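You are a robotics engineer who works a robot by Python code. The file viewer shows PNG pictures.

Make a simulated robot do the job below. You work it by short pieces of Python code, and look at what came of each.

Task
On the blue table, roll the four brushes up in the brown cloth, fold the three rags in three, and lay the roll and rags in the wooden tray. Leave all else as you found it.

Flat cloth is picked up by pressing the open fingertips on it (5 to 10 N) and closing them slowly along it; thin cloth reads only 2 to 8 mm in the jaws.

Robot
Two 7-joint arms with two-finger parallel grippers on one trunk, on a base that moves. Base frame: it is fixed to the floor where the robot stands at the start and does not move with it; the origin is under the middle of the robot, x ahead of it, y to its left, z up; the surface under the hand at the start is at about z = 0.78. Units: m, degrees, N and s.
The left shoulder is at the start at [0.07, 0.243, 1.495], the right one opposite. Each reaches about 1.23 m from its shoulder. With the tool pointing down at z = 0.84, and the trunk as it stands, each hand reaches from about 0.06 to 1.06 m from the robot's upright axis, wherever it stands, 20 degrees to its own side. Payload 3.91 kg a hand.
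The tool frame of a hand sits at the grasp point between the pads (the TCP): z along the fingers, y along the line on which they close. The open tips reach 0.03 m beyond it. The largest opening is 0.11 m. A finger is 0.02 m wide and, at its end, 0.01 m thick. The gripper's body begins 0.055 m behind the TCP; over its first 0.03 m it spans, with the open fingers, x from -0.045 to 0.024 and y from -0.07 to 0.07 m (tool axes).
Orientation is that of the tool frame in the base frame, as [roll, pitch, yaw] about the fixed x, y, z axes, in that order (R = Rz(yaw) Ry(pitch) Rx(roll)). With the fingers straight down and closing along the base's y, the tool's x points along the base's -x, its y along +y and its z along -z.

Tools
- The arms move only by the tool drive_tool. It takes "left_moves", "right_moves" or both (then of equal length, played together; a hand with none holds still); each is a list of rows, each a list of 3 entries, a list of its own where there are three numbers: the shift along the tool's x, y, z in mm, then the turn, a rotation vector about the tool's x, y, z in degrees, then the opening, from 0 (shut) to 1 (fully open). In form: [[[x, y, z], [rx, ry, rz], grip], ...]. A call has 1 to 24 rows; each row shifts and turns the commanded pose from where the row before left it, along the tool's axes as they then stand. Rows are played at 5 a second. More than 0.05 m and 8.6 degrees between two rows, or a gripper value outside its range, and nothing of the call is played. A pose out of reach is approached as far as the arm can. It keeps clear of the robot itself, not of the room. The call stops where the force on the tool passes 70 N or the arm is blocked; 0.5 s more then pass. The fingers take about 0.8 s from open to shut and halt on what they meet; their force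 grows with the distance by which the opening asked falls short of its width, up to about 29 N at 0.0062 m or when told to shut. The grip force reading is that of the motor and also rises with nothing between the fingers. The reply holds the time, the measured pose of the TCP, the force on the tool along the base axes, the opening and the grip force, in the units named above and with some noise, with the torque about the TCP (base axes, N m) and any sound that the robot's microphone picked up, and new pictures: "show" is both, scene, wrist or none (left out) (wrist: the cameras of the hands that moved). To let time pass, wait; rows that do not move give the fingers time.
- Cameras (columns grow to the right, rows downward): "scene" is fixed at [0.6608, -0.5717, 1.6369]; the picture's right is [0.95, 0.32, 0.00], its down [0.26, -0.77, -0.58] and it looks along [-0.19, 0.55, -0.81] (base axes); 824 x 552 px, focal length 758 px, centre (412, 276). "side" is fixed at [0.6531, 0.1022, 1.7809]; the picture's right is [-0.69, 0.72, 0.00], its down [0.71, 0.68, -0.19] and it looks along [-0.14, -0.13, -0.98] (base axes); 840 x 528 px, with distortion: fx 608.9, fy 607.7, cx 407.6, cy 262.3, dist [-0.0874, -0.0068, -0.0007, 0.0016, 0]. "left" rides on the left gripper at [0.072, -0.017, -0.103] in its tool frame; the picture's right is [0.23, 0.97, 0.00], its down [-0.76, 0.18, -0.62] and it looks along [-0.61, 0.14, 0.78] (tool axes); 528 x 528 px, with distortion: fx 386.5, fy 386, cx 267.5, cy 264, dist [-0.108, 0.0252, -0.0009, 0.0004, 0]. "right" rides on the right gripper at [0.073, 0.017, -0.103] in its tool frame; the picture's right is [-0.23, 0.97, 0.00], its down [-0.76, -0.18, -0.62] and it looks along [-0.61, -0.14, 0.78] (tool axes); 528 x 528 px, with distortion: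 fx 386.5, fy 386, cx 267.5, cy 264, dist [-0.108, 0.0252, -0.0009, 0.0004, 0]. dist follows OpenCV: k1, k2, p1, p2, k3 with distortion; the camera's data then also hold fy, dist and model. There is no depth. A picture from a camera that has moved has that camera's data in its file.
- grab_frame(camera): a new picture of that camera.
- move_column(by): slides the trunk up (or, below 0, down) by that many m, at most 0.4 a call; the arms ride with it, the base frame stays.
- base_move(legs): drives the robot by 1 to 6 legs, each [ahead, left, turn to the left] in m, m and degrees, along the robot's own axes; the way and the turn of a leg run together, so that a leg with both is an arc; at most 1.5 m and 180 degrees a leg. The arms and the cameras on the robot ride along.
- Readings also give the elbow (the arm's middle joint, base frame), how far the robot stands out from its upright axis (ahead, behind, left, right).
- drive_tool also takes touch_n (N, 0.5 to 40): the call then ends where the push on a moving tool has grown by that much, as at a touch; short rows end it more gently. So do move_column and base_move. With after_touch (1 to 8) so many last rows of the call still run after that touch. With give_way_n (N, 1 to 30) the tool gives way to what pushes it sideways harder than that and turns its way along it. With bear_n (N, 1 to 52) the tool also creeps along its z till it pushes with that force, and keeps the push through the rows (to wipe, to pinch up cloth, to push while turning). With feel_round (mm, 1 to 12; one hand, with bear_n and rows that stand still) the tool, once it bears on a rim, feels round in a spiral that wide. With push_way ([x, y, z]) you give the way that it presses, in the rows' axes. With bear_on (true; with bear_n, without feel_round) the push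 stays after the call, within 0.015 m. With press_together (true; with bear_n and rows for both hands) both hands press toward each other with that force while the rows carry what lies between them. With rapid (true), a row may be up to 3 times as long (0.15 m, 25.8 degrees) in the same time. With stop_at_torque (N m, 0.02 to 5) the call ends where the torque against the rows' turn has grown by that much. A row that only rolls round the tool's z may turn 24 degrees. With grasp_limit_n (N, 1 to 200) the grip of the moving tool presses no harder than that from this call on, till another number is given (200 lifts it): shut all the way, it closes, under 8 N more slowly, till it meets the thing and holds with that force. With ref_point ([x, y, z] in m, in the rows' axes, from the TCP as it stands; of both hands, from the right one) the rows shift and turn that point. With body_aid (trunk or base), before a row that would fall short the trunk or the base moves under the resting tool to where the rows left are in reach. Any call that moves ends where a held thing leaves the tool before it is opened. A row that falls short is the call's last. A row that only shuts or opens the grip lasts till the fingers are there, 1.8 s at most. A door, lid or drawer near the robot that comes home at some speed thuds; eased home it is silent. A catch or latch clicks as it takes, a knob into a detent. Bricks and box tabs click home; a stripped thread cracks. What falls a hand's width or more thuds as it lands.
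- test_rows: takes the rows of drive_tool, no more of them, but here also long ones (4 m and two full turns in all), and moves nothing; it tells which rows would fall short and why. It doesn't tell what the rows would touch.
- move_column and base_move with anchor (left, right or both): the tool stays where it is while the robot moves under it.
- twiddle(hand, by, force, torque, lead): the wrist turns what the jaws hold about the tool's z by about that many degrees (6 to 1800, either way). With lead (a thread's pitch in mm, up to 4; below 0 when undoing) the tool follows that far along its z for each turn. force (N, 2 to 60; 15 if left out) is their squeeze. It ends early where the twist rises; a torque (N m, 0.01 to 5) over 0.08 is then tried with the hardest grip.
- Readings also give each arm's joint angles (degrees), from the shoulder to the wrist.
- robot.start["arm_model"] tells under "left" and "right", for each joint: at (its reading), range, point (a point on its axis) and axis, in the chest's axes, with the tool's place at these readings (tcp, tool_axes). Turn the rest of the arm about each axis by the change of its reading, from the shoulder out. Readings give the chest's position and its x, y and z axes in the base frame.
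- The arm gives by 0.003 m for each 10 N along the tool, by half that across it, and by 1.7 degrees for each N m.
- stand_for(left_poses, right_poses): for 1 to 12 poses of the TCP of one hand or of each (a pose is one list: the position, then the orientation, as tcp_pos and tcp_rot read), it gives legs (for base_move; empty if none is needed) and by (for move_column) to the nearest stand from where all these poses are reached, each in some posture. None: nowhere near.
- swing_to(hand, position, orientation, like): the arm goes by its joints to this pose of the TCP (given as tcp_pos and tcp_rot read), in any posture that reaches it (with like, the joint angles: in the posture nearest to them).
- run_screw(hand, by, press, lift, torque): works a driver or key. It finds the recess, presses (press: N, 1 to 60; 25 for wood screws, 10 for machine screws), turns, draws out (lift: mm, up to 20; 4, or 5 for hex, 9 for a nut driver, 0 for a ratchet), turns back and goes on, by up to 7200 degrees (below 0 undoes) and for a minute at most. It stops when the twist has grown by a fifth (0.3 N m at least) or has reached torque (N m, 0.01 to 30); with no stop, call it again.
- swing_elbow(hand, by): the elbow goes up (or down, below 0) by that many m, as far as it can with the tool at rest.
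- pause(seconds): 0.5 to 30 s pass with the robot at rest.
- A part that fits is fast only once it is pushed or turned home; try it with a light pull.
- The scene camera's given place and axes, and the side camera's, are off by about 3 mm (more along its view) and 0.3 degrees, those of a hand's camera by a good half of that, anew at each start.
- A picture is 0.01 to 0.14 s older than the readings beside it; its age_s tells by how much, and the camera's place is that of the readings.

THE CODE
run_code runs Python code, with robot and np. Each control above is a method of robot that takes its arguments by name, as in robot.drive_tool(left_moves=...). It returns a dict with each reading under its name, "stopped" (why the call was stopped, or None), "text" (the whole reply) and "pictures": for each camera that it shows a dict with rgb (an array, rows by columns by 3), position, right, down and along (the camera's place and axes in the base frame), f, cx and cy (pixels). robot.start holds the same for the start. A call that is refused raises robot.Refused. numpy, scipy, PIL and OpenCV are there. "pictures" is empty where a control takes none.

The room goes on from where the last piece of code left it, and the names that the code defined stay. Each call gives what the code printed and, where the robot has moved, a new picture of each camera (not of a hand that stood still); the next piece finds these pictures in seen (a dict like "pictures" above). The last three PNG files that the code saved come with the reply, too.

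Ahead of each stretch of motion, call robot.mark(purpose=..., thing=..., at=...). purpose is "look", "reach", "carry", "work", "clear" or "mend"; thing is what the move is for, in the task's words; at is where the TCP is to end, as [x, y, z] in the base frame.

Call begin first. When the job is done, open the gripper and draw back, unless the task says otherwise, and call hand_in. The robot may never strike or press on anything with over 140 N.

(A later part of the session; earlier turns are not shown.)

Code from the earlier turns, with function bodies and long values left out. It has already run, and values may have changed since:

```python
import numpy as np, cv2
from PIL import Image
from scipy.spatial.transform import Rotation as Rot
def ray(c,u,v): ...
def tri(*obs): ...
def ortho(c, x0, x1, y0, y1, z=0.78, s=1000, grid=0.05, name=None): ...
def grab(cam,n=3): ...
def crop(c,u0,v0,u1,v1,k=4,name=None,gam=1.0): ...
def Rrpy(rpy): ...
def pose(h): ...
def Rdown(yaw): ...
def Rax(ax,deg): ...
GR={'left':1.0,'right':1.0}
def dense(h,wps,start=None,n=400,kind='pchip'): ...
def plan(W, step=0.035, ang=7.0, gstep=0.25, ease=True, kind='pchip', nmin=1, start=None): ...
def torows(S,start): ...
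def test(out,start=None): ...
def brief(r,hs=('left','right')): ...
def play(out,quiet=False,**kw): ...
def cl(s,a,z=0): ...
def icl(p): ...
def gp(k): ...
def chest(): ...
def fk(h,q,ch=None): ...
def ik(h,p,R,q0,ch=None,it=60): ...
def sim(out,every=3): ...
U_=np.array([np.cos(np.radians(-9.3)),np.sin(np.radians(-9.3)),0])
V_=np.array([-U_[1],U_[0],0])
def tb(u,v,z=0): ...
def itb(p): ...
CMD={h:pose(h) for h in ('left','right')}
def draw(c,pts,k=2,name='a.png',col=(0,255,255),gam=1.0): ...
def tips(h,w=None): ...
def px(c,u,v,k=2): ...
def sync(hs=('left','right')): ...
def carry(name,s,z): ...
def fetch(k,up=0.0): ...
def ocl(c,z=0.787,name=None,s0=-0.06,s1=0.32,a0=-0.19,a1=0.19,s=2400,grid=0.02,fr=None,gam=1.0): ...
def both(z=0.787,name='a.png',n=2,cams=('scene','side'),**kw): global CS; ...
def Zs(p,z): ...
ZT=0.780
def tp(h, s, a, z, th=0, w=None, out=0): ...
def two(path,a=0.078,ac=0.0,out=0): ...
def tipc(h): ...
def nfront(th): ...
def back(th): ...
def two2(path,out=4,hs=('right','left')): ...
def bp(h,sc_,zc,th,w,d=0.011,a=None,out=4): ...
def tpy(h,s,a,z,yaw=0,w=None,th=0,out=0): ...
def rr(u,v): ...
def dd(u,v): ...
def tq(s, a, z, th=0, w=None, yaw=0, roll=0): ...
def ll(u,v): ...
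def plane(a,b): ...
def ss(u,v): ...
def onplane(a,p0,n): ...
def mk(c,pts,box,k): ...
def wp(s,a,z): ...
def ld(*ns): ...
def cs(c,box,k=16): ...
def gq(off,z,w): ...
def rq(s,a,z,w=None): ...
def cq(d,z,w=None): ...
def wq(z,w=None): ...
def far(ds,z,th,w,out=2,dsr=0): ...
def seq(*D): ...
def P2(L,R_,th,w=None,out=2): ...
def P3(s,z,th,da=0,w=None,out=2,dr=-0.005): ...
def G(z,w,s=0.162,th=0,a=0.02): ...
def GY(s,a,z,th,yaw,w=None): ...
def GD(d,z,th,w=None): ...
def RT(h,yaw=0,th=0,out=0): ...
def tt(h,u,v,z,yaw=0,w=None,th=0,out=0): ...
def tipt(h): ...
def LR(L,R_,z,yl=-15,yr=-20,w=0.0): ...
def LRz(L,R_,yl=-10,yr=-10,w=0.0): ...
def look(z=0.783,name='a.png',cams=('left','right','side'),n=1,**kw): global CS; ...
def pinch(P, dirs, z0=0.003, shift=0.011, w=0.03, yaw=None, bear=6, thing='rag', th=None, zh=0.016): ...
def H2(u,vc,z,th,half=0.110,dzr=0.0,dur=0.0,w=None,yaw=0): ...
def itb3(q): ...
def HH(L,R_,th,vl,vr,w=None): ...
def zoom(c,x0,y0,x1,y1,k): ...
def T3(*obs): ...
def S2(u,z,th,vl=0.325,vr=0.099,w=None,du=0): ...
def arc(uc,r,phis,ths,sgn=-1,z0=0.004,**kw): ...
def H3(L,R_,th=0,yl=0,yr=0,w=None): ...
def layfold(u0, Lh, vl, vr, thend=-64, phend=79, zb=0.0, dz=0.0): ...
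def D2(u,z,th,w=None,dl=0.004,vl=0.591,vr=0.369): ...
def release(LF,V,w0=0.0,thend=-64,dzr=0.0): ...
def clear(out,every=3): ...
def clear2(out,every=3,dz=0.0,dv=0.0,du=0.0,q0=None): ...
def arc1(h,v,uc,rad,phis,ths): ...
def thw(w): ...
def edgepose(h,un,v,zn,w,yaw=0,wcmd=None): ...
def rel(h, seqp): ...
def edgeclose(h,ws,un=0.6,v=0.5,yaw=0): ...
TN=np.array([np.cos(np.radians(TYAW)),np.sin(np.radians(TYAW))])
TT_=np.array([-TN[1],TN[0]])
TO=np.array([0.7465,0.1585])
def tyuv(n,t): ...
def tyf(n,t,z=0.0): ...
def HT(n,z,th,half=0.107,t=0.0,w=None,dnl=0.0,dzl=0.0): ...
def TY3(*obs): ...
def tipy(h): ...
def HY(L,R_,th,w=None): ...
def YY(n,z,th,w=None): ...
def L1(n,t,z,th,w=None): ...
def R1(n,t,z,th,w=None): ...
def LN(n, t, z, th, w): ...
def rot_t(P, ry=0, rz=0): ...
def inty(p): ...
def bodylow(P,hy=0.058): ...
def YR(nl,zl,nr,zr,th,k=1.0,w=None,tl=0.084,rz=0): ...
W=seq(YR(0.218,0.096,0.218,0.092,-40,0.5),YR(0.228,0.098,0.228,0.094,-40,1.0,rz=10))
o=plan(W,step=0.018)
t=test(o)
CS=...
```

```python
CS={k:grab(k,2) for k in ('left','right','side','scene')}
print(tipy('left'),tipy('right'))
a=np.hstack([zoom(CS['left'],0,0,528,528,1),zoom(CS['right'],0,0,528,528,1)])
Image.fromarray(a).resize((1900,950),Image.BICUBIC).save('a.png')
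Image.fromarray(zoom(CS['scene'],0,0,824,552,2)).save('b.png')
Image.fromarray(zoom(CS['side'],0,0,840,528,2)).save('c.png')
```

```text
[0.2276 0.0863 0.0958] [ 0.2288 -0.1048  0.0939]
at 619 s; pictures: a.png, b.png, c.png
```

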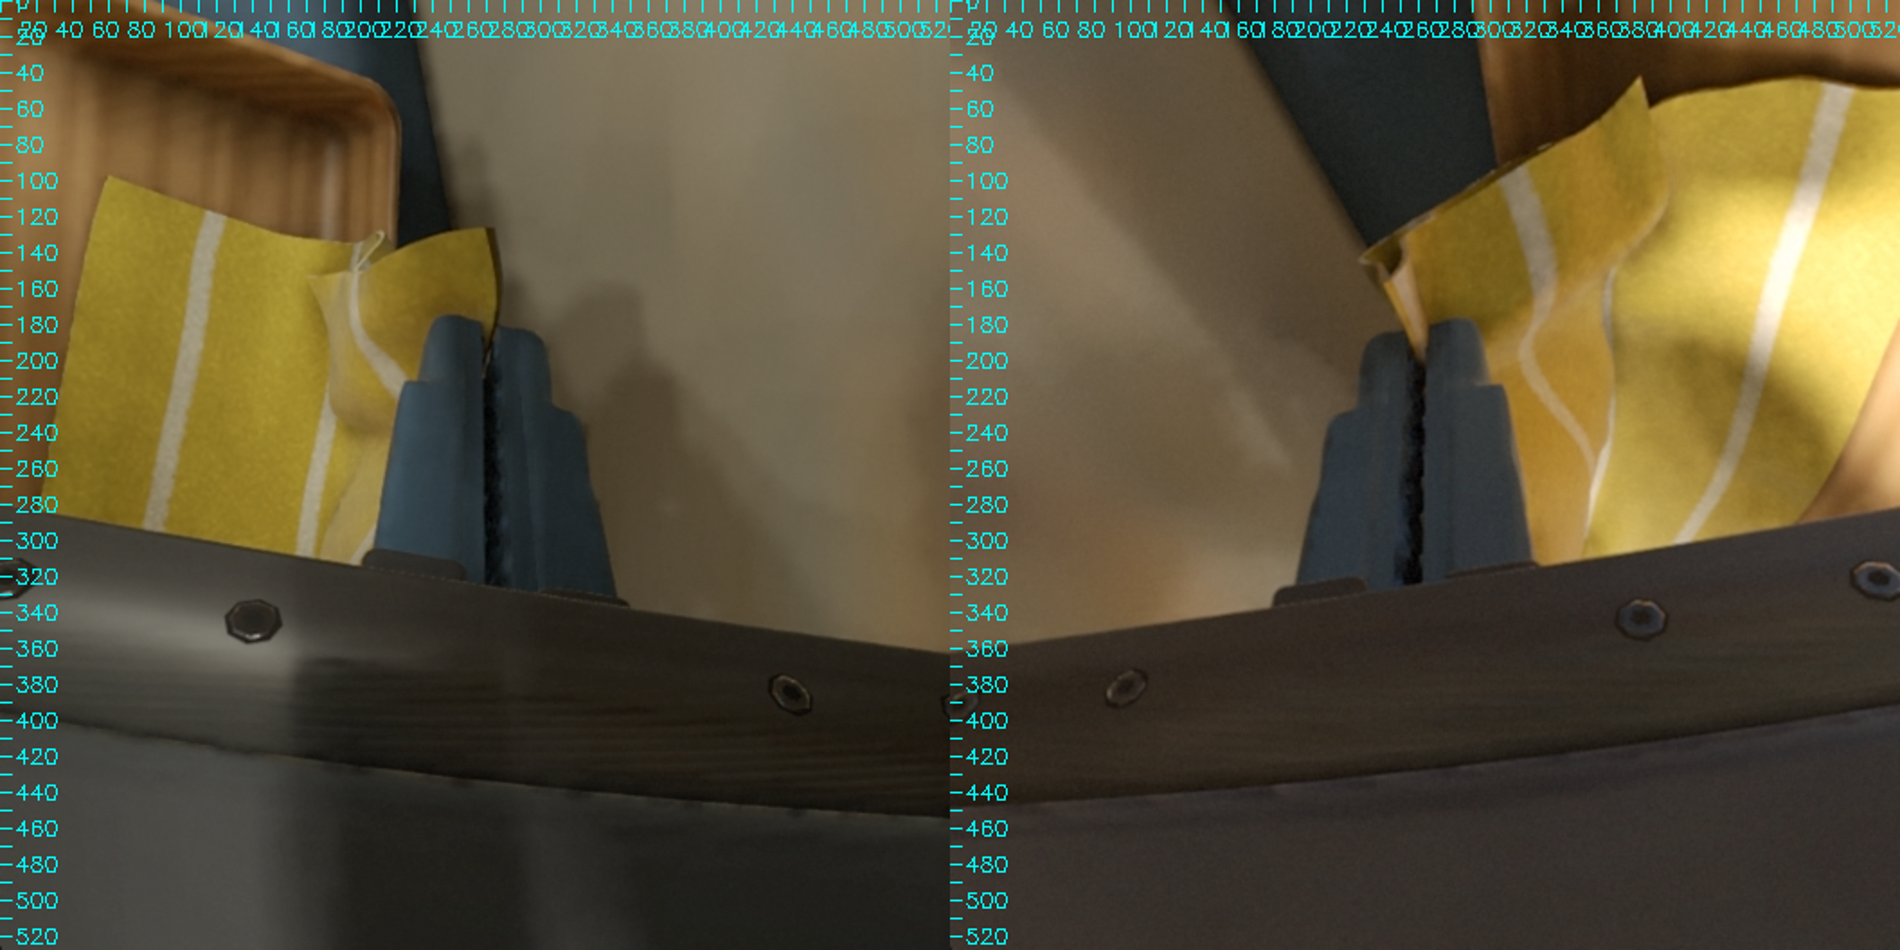

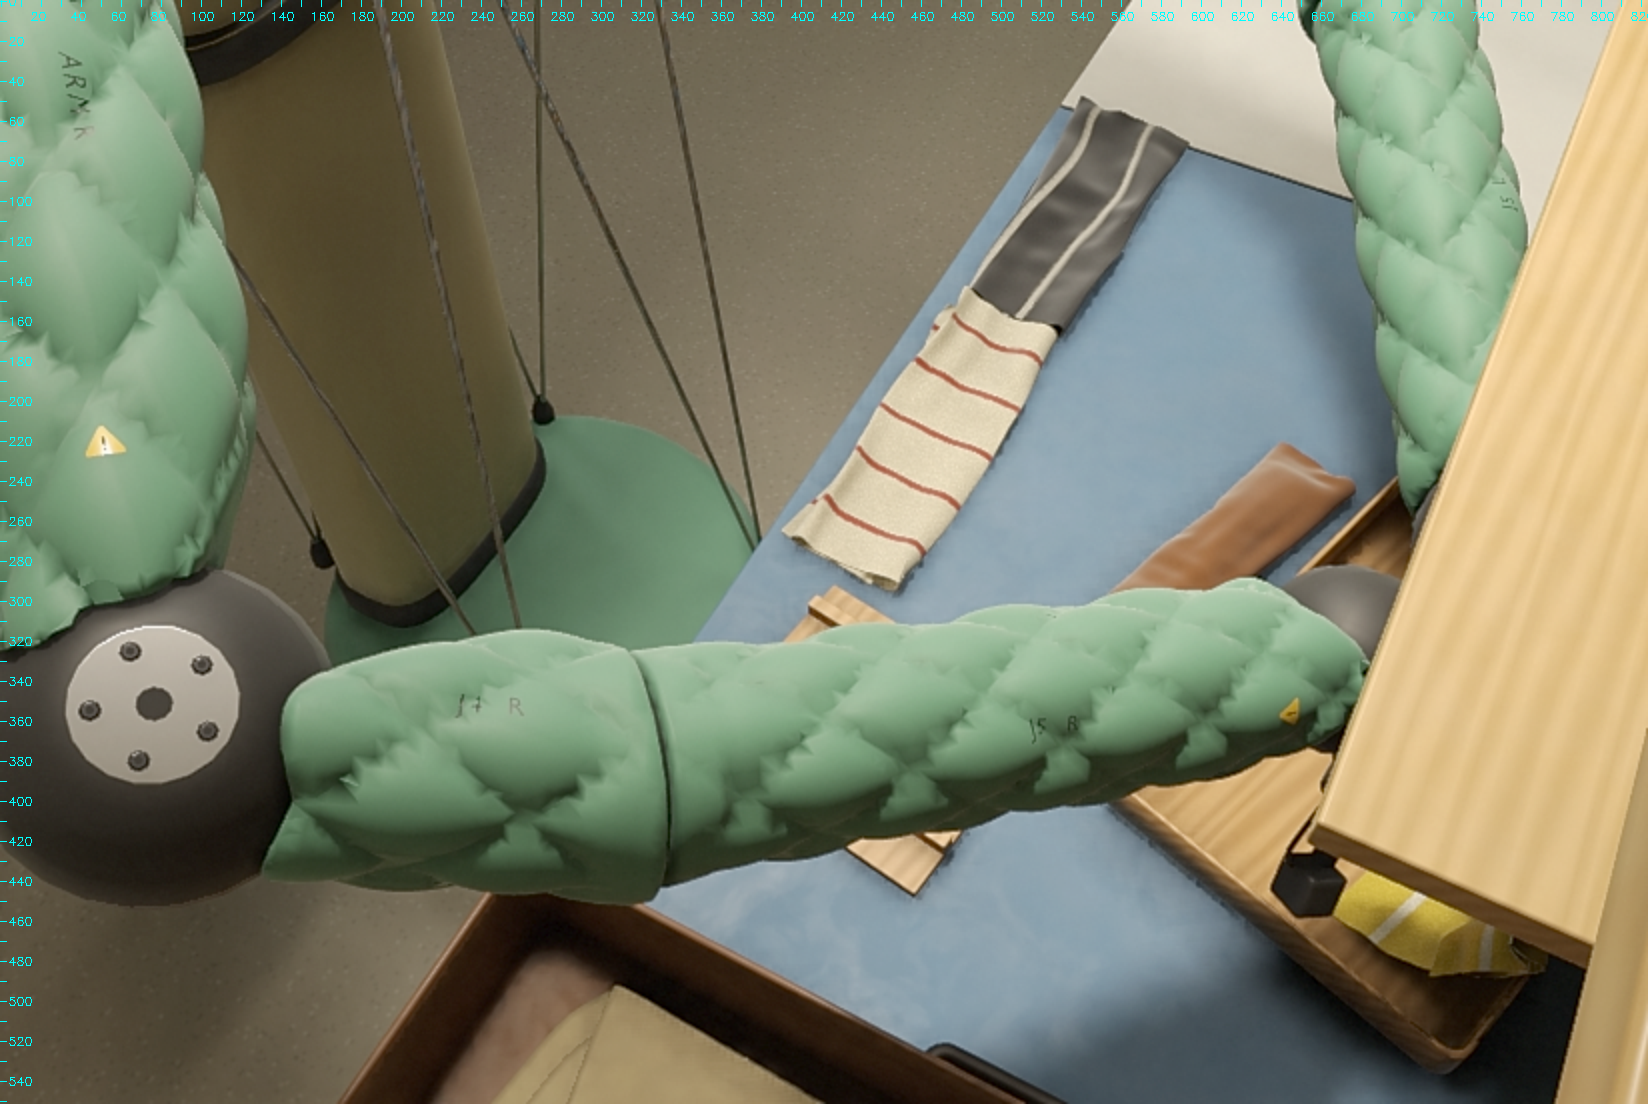

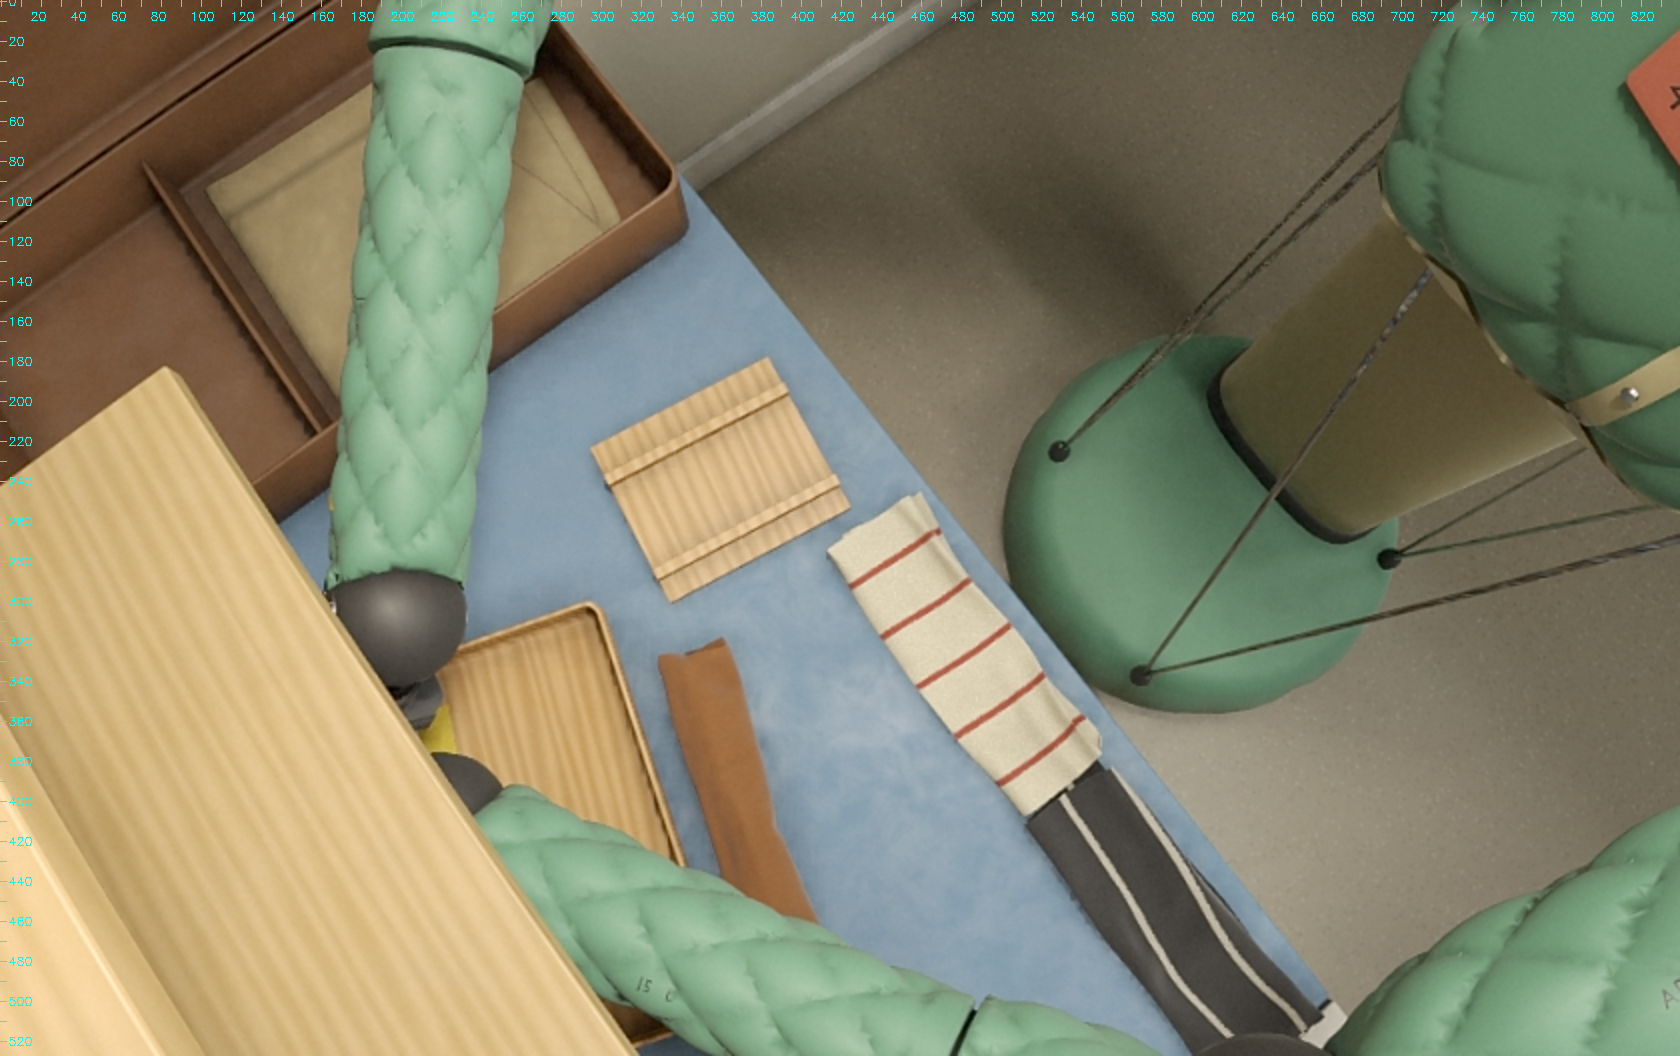

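```python
look(0.787,'a.png',cams=('left','right','scene'),s0=0.08,s1=0.28,a0=-0.18,a1=0.18,fr=tyf,grid=0.02)
for P in [YR(0.232,0.08,0.232,0.077,-40,1.0,rz=10),YR(0.205,0.075,0.205,0.073,-42,1.0,rz=8),YR(0.18,0.058,0.178,0.058,-45,1.0,rz=5),YR(0.168,0.038,0.162,0.037,-48,1.0,rz=2),YR(0.165,0.028,0.158,0.025,-48,1.0,rz=0),YR(0.165,0.022,0.158,0.02,-48,0.6,rz=0)]:
    print({h:bodylow(P[h]) for h in P})
```

```text
{'left': array([0.148, 0.01 , 0.08 ]), 'right': array([ 0.139, -0.149,  0.098])}
{'left': array([0.122, 0.008, 0.072]), 'right': array([ 0.111, -0.149,  0.091])}
{'left': array([0.1  , 0.005, 0.05 ]), 'right': array([ 0.083, -0.149,  0.071])}
{'left': array([0.092, 0.003, 0.027]), 'right': array([ 0.067, -0.149,  0.045])}
{'left': array([0.09 , 0.001, 0.017]), 'right': array([ 0.063, -0.149,  0.033])}
{'left': array([0.078, 0.014, 0.023]), 'right': array([ 0.06 , -0.141,  0.031])}
at 619 s; pictures: a.png
```

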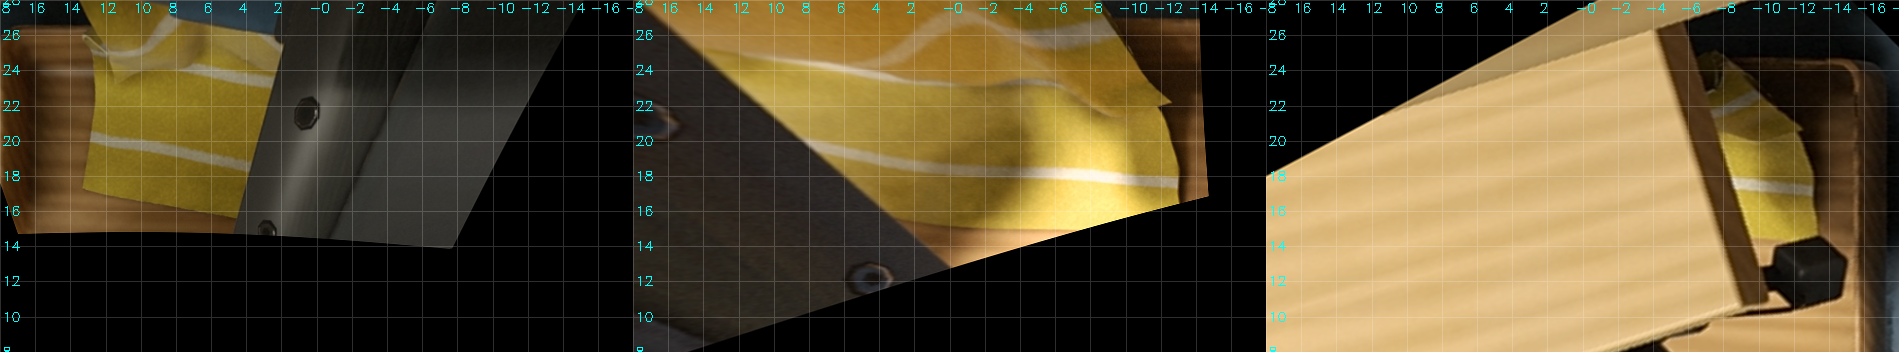

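```python
print(CMD['left'][0]-pose('left')[0],CMD['right'][0]-pose('right')[0],GR)
W=seq(YR(0.237,0.082,0.234,0.079,-40,1.0,rz=10),YR(0.212,0.076,0.206,0.073,-42,1.0,rz=8),YR(0.187,0.060,0.179,0.058,-45,1.0,rz=5))
out=plan(W,step=0.010)
clear2(out,every=4)
robot.mark(purpose='work',thing='yellow rag',at=list(W['left'][-1][0]))
r=play(out)
CS={k:grab(k,2) for k in ('left','right','scene')}
print(tipy('left'),tipy('right'))
a=np.hstack([zoom(CS['left'],0,0,400,340,2),zoom(CS['right'],128,0,528,340,2)])
Image.fromarray(a).save('a.png')
```

```text
[-0.00061931 -0.00227668  0.00228928] [-4.67701734e-04  9.56641493e-04 -1.73664918e-06] {'left': 0.0, 'right': 0.0}
left 0 elb [0.558 0.48  1.156] wr [0.844 0.094 1.015] dmin 0.082 s 0.675 [ 64.   1. -90.  56.  17. -76. -34.] 0.0
left 4 elb [0.553 0.492 1.144] wr [0.826 0.1   0.997] dmin 0.103 s 0.675 [ 63.   2. -91.  58.  14. -77. -30.] 0.0
left 8 elb [0.543 0.517 1.127] wr [0.792 0.11  0.975] dmin 0.134 s 0.7 [ 60.   5. -91.  64.  10. -78. -23.] 0.0
left 9 elb [0.542 0.518 1.125] wr [0.789 0.111 0.972] dmin 0.138 s 0.7 [ 60.   5. -91.  64.   9. -78. -22.] 0.0
right 0 elb [ 0.425 -0.334  1.178] wr [ 0.789 -0.023  1.032] dmin 0.095 s 0.9 [ 57.  45. -81.  88.  31. -46. -14.] 0.0
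right 4 elb [ 0.414 -0.337  1.166] wr [ 0.766 -0.016  1.013] dmin 0.12 s 0.925 [ 55.  46. -81.  90.  25. -46. -11.] 0.0
right 8 elb [ 0.395 -0.343  1.149] wr [ 0.729 -0.005  0.991] dmin 0.155 s 0.975 [ 52.  47. -80.  94.  17. -47.  -6.] 0.0
right 9 elb [ 0.394 -0.343  1.147] wr [ 0.726 -0.004  0.988] dmin 0.159 s 0.975 [ 51.  47. -80.  94.  16. -47.  -5.] 0.0
  err left [ 0.2  2.1 -2.1] 0.13
  err right [-0.1 -0.5 -0.2] 0.48
t 621.0 stopped: None
  left pos [0.9441, 0.0228, 0.8559] rot [131.7, -25.9, 83.6] F [-0.4, 0.8, 0.8] w 0.0021 gf 28.6 elb [0.616, 0.436, 1.123] q [59.9, 5.6, -90.7, 66.1, 8.4, -79.4, -21.8]
  right pos [0.8536, -0.1358, 0.8583] rot [-134.4, 10.4, -105.8] F [0.6, -0.7, 0.9] w 0.0023 gf 28.2 elb [0.327, -0.403, 1.154] q [51.3, 47.4, -80.1, 95.3, 15.8, -47.9, -4.9]
  > left joints allow a turn about the tool's z of: [180.0, -230.0]
  > right joints allow a turn about the tool's z of: [140.0, -160.0]
[0.1862 0.086  0.0579] [ 0.179  -0.1044  0.0577]
at 621 s; pictures: scene, right, left, side, a.png
```

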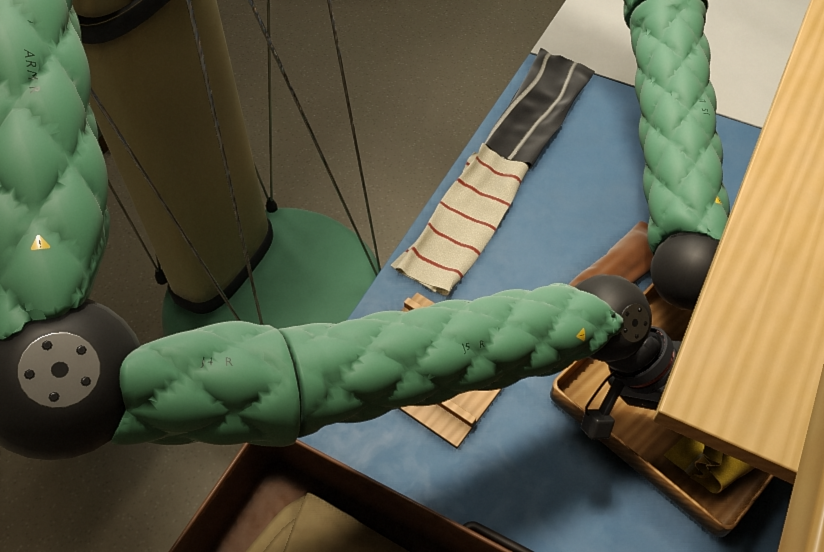

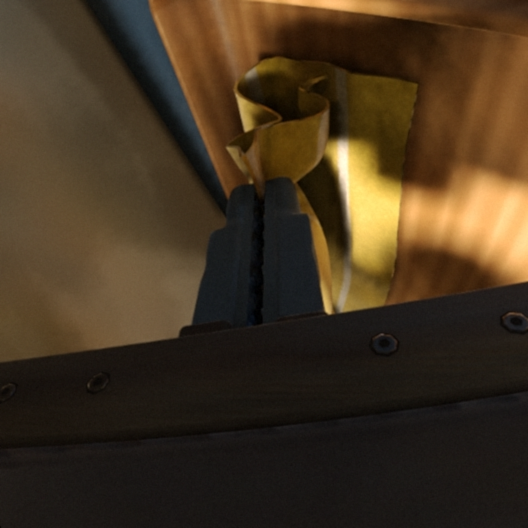

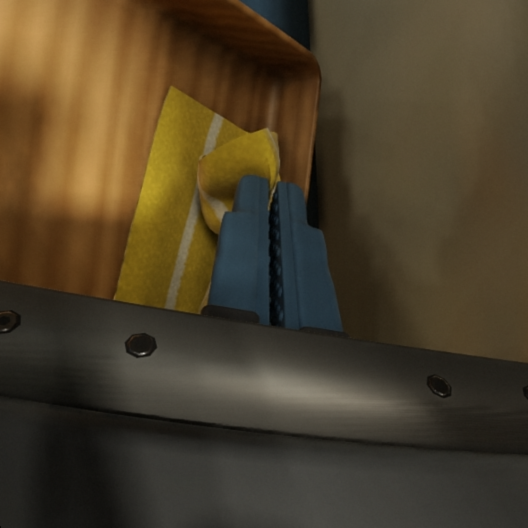

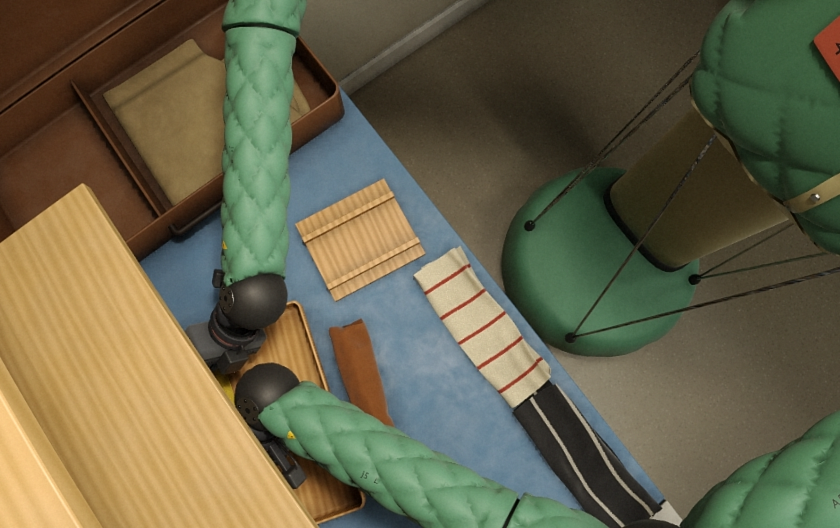

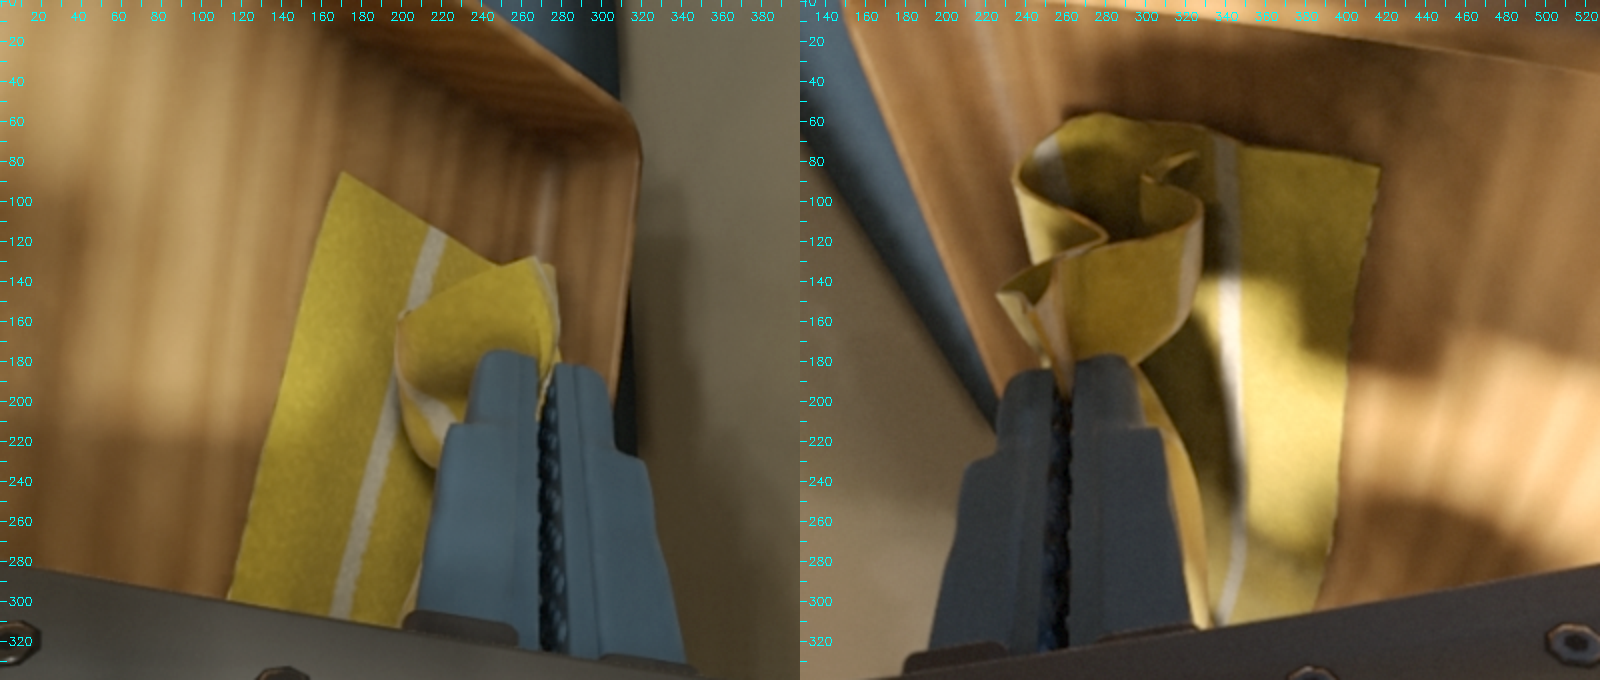

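```python
def ont(c,u,v,t):
    p,r=ray(c,u,v); a=inty(p); b=inty(p+r*0.1); s=(t-a[1])/(b[1]-a[1]); return (a+s*(b-a)).round(3)
for px in [(417,83),(340,70),(275,57),(236,90),(279,117),(245,130),(227,147),(240,153),(250,127),(300,115),(328,105),(322,95),(300,88),(326,77)]:
    print(px,ont(CS['right'],*px,-0.13),ont(CS['right'],*px,-0.12))
for px in [(171,86),(250,132),(276,132),(267,128),(200,158)]:
    print(px,ont(CS['left'],*px,0.13),ont(CS['left'],*px,0.12))
Image.fromarray(np.hstack([zoom(CS['right'],200,30,440,230,4),zoom(CS['scene'],650,410,770,510,8)])).save('a.png')
```

```text
(417, 83) [ 0.148 -0.13   0.001] [ 0.155 -0.12  -0.014]
(340, 70) [ 0.179 -0.13   0.004] [ 0.191 -0.12  -0.011]
(275, 57) [ 0.214 -0.13   0.004] [ 0.229 -0.12  -0.011]
(236, 90) [ 0.212 -0.13   0.031] [ 0.227 -0.12   0.02 ]
(279, 117) [ 0.182 -0.13   0.039] [ 0.193 -0.12   0.029]
(245, 130) [ 0.188 -0.13   0.051] [ 0.201 -0.12   0.041]
(227, 147) [ 0.188 -0.13   0.061] [ 0.2   -0.12   0.053]
(240, 153) [ 0.181 -0.13   0.061] [ 0.192 -0.12   0.053]
(250, 127) [ 0.188 -0.13   0.048] [ 0.2   -0.12   0.039]
(300, 115) [ 0.175 -0.13   0.035] [ 0.186 -0.12   0.024]
(328, 105) [ 0.169 -0.13   0.026] [ 0.179 -0.12   0.014]
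(322, 95) [ 0.175 -0.13   0.021] [ 0.186 -0.12   0.009]
(300, 88) [ 0.186 -0.13   0.021] [ 0.199 -0.12   0.008]
(326, 77) [ 0.182 -0.13   0.01 ] [ 0.193 -0.12  -0.004]
(171, 86) [0.167 0.13  0.014] [0.149 0.12  0.042]
(250, 132) [ 0.24   0.13  -0.009] [0.208 0.12  0.023]
(276, 132) [0.244 0.13  0.008] [0.211 0.12  0.037]
(267, 128) [0.235 0.13  0.009] [0.204 0.12  0.037]
(200, 158) [ 0.305  0.13  -0.134] [ 0.26   0.12  -0.078]
at 621 s; pictures: a.png
```

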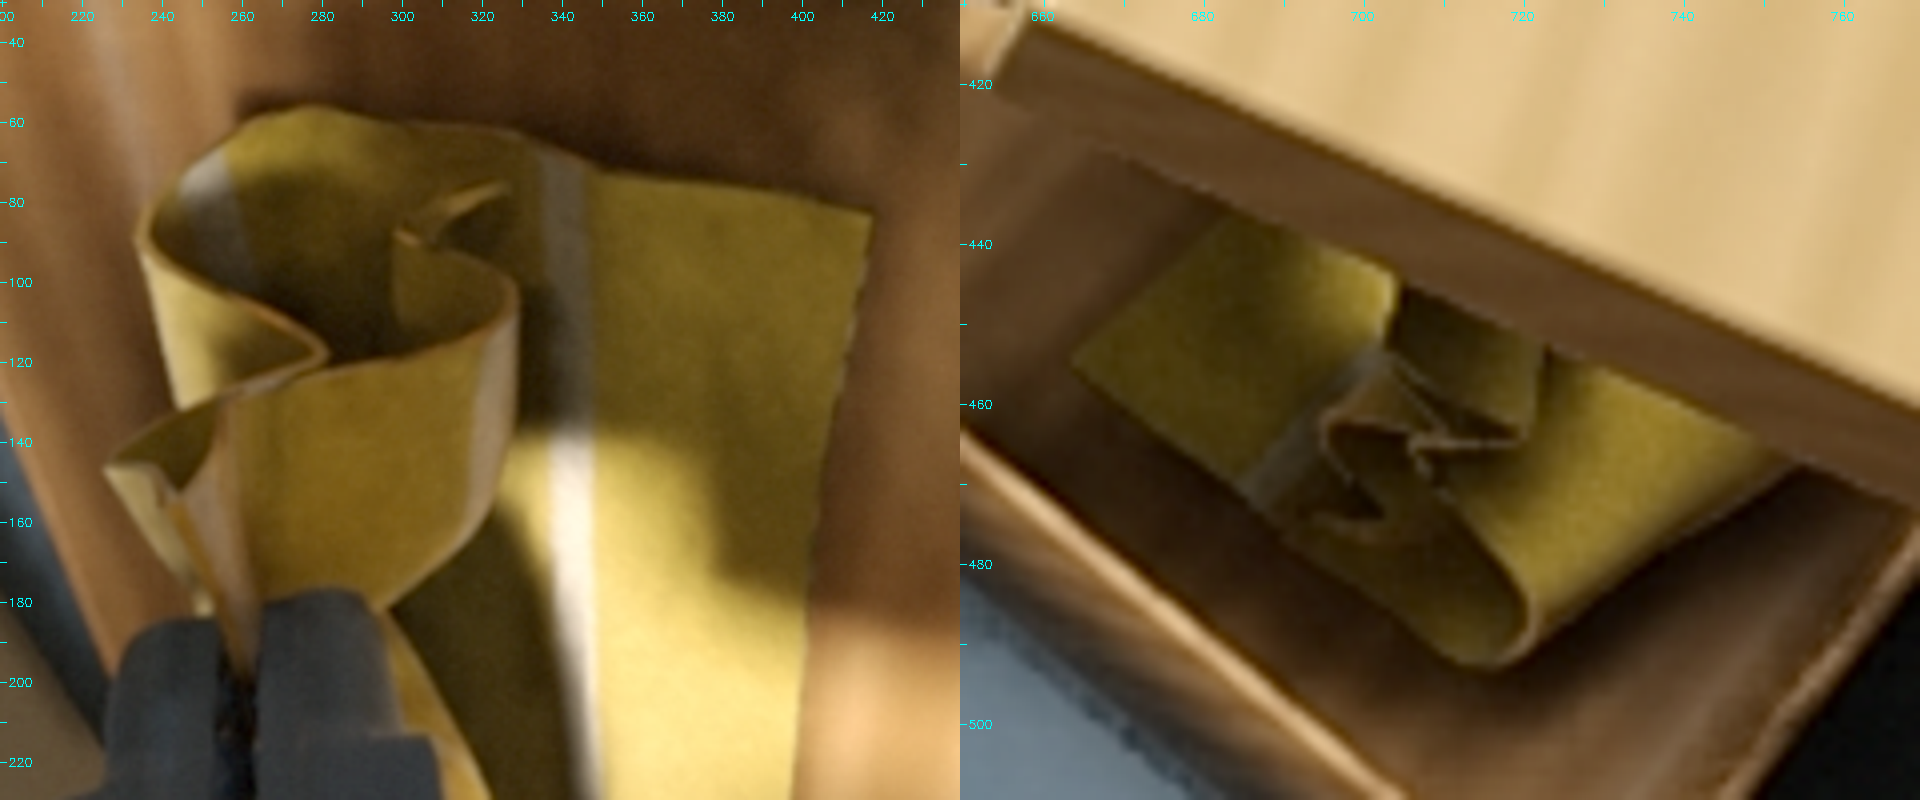

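```python
W=seq(YR(0.215,0.085,0.212,0.085,-45,1.0,rz=8),YR(0.24,0.095,0.238,0.094,-46,1.0,rz=10),YR(0.258,0.088,0.256,0.086,-46,1.0,rz=10))
out=plan(W,step=0.014)
clear2(out,every=2)
print({h:bodylow(W[h][-1]) for h in W})
```

```text
left 0 elb [0.542 0.517 1.125] wr [0.793 0.11  0.977] dmin 0.133 s 0.7 [ 60.   4. -90.  64.   9. -78. -23.] 0.0
left 2 elb [0.548 0.506 1.137] wr [0.81  0.104 0.993] dmin 0.113 s 0.7 [ 62.   3. -90.  62.  11. -77. -26.] 0.0
left 4 elb [0.554 0.49  1.148] wr [0.83  0.098 1.004] dmin 0.096 s 0.675 [ 63.   2. -90.  58.  11. -75. -29.] 0.0
left 6 elb [0.554 0.466 1.152] wr [0.851 0.092 1.   ] dmin 0.091 s 0.65 [ 63.  -1. -90.  52.  12. -72. -30.] 0.0
left 7 elb [0.554 0.46  1.151] wr [0.855 0.091 0.998] dmin 0.092 s 0.625 [ 63.  -2. -90.  51.  12. -71. -30.] 0.0
right 0 elb [ 0.396 -0.343  1.151] wr [ 0.731 -0.005  0.994] dmin 0.151 s 0.975 [ 52.  47. -80.  93.  17. -47.  -6.] 0.0
right 2 elb [ 0.405 -0.341  1.161] wr [ 0.751 -0.011  1.011] dmin 0.128 s 0.95 [ 54.  46. -80.  92.  19. -47.  -8.] 0.0
right 4 elb [ 0.415 -0.336  1.167] wr [ 0.772 -0.018  1.021] dmin 0.111 s 0.925 [ 55.  46. -80.  90.  21. -45.  -9.] 0.0
right 6 elb [ 0.424 -0.327  1.167] wr [ 0.793 -0.025  1.017] dmin 0.107 s 0.875 [ 56.  44. -80.  86.  22. -43. -11.] 0.0
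right 7 elb [ 0.425 -0.325  1.166] wr [ 0.797 -0.026  1.014] dmin 0.109 s 0.85 [ 56.  44. -80.  85.  22. -43. -11.] 0.0
{'left': array([0.174, 0.01 , 0.079]), 'right': array([ 0.161, -0.149,  0.097])}
at 621 s; pictures: none, as the robot has not moved
```

```python
robot.mark(purpose='mend',thing='yellow rag',at=list(W['left'][-1][0]))
r=play(out,quiet=True)
def view(name='a.png'):
    global CS
    CS={k:grab(k,2) for k in ('left','right','scene')}
    print(tipy('left'),tipy('right'))
    Image.fromarray(np.hstack([zoom(CS['left'],60,20,380,340,3),zoom(CS['right'],190,0,510,320,3)])).save(name)
    Image.fromarray(zoom(CS['scene'],640,400,790,510,8)).save('b.png')
view()
```

```text
[0.2576 0.0858 0.0864] [ 0.2563 -0.105   0.0853]
at 623 s; pictures: scene, right, left, side, a.png, b.png
```

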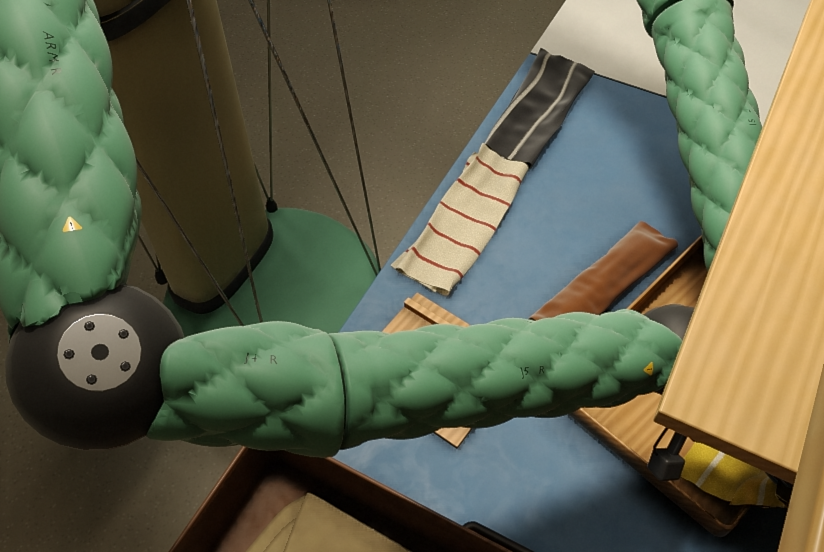

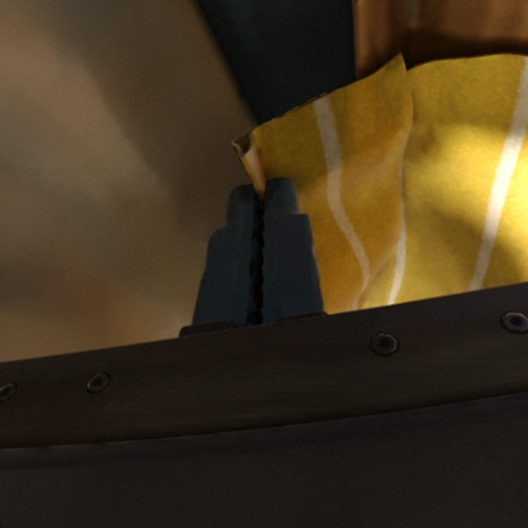

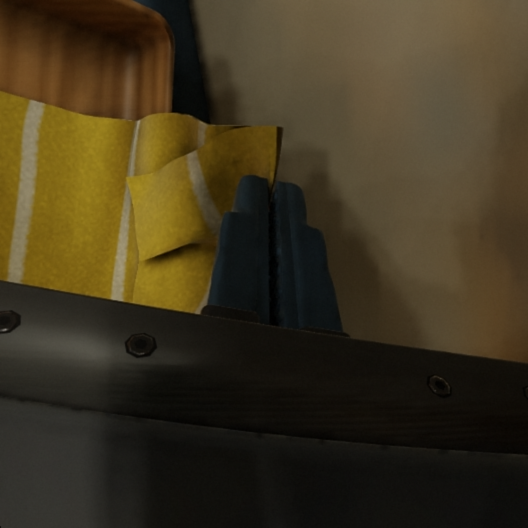

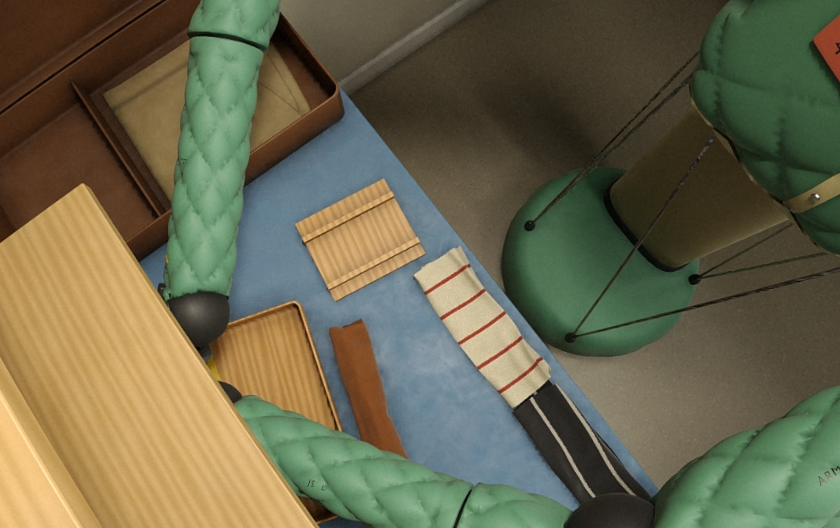

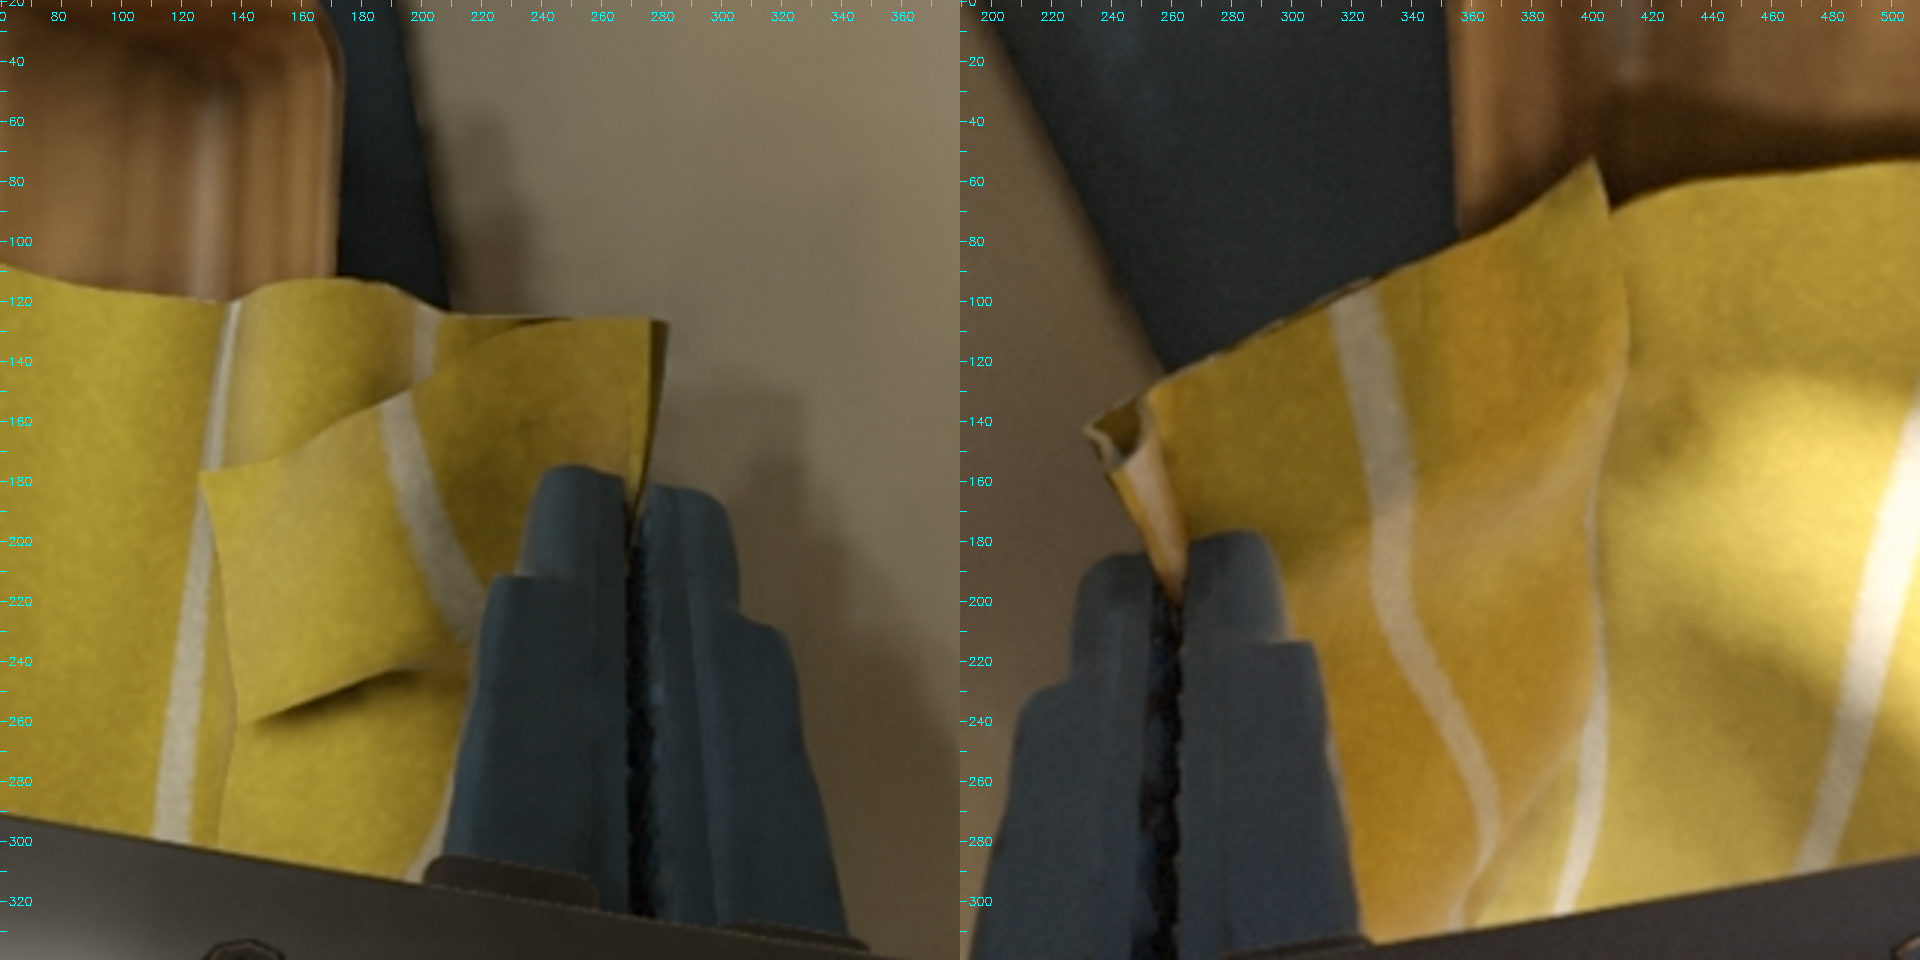

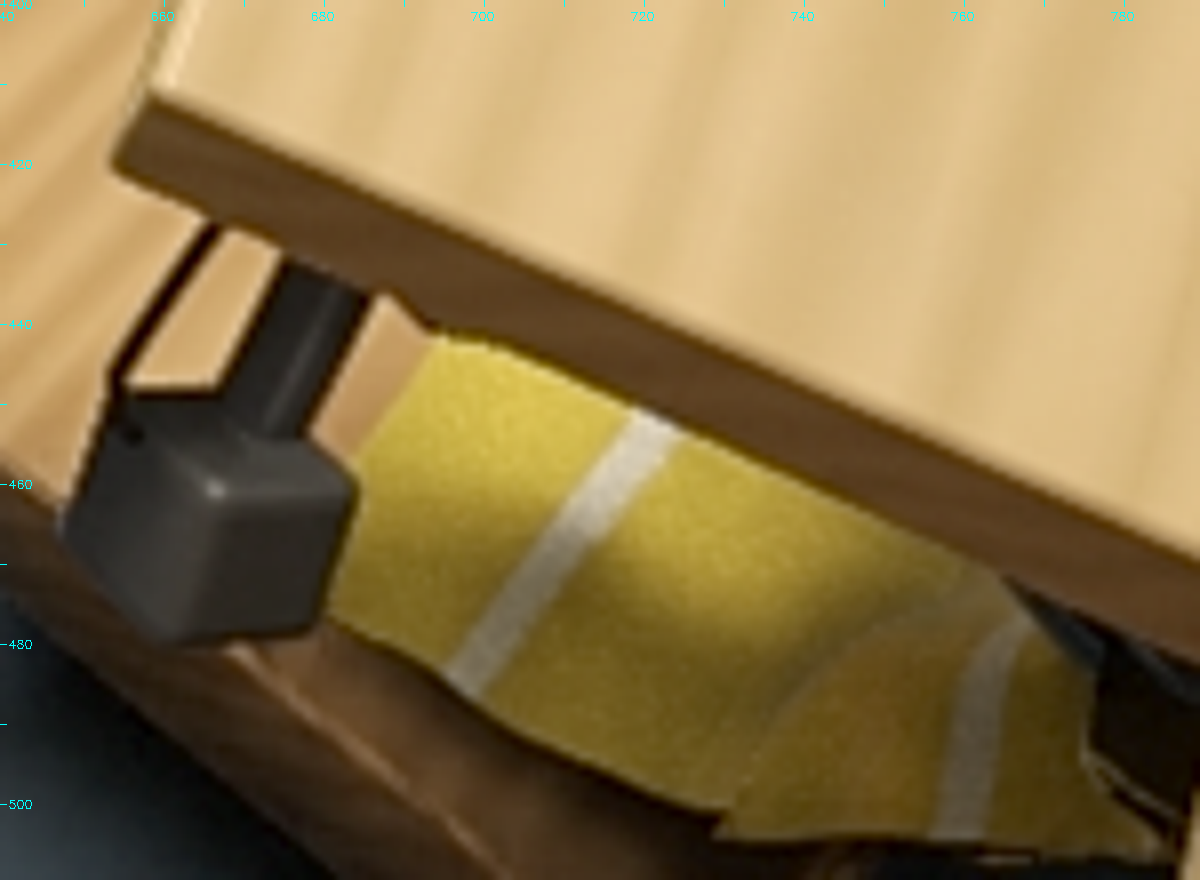

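```python
print(TY3((CS['right'],400,52),(CS['scene'],729,504)))
print(TY3((CS['right'],320,97),(CS['scene'],759,505)))
def onz(c,u,v,z):
    p,r=ray(c,u,v); s=(ZT+z-p[2])/r[2]; return inty(p+r*s).round(3)
print([onz(CS['left'],126,177,z) for z in(0.01,0.02,0.03)],[onz(CS['left'],139,261,z) for z in(0.01,0.02,0.03)],[onz(CS['left'],133,300,z) for z in(0.01,0.02,0.03)])
print([onz(CS['right'],412,120,z) for z in(0.01,0.02,0.03)],[onz(CS['right'],398,220,z) for z in(0.01,0.02,0.03)],[onz(CS['right'],360,300,z) for z in(0.01,0.02,0.03)])
print(onz(CS['scene'],684,458,0.007),onz(CS['scene'],698,486,0.007))
look(0.787,'a.png',cams=('left','right'),s0=0.12,s1=0.30,a0=-0.17,a1=0.17,fr=tyf,grid=0.02)
```

```text
(array([ 0.2269, -0.1472,  0.0397]), [0.0002, 0.0002])
(array([ 0.2492, -0.1338,  0.0549]), [0.0001, 0.0001])
[array([0.238, 0.096, 0.01 ]), array([0.233, 0.095, 0.02 ]), array([0.228, 0.094, 0.03 ])] [array([0.246, 0.055, 0.01 ]), array([0.24 , 0.056, 0.02 ]), array([0.235, 0.057, 0.03 ])] [array([0.243, 0.035, 0.01 ]), array([0.237, 0.037, 0.02 ]), array([0.232, 0.04 , 0.03 ])]
[array([ 0.236, -0.1  ,  0.01 ]), array([ 0.231, -0.108,  0.02 ]), array([ 0.226, -0.116,  0.03 ])] [array([ 0.24 , -0.031,  0.01 ]), array([ 0.235, -0.044,  0.02 ]), array([ 0.229, -0.056,  0.03 ])] [array([0.27 , 0.092, 0.01 ]), array([0.263, 0.071, 0.02 ]), array([0.255, 0.049, 0.03 ])]
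[ 0.162 -0.12   0.007] [ 0.192 -0.137  0.007]
at 623 s; pictures: a.png
```

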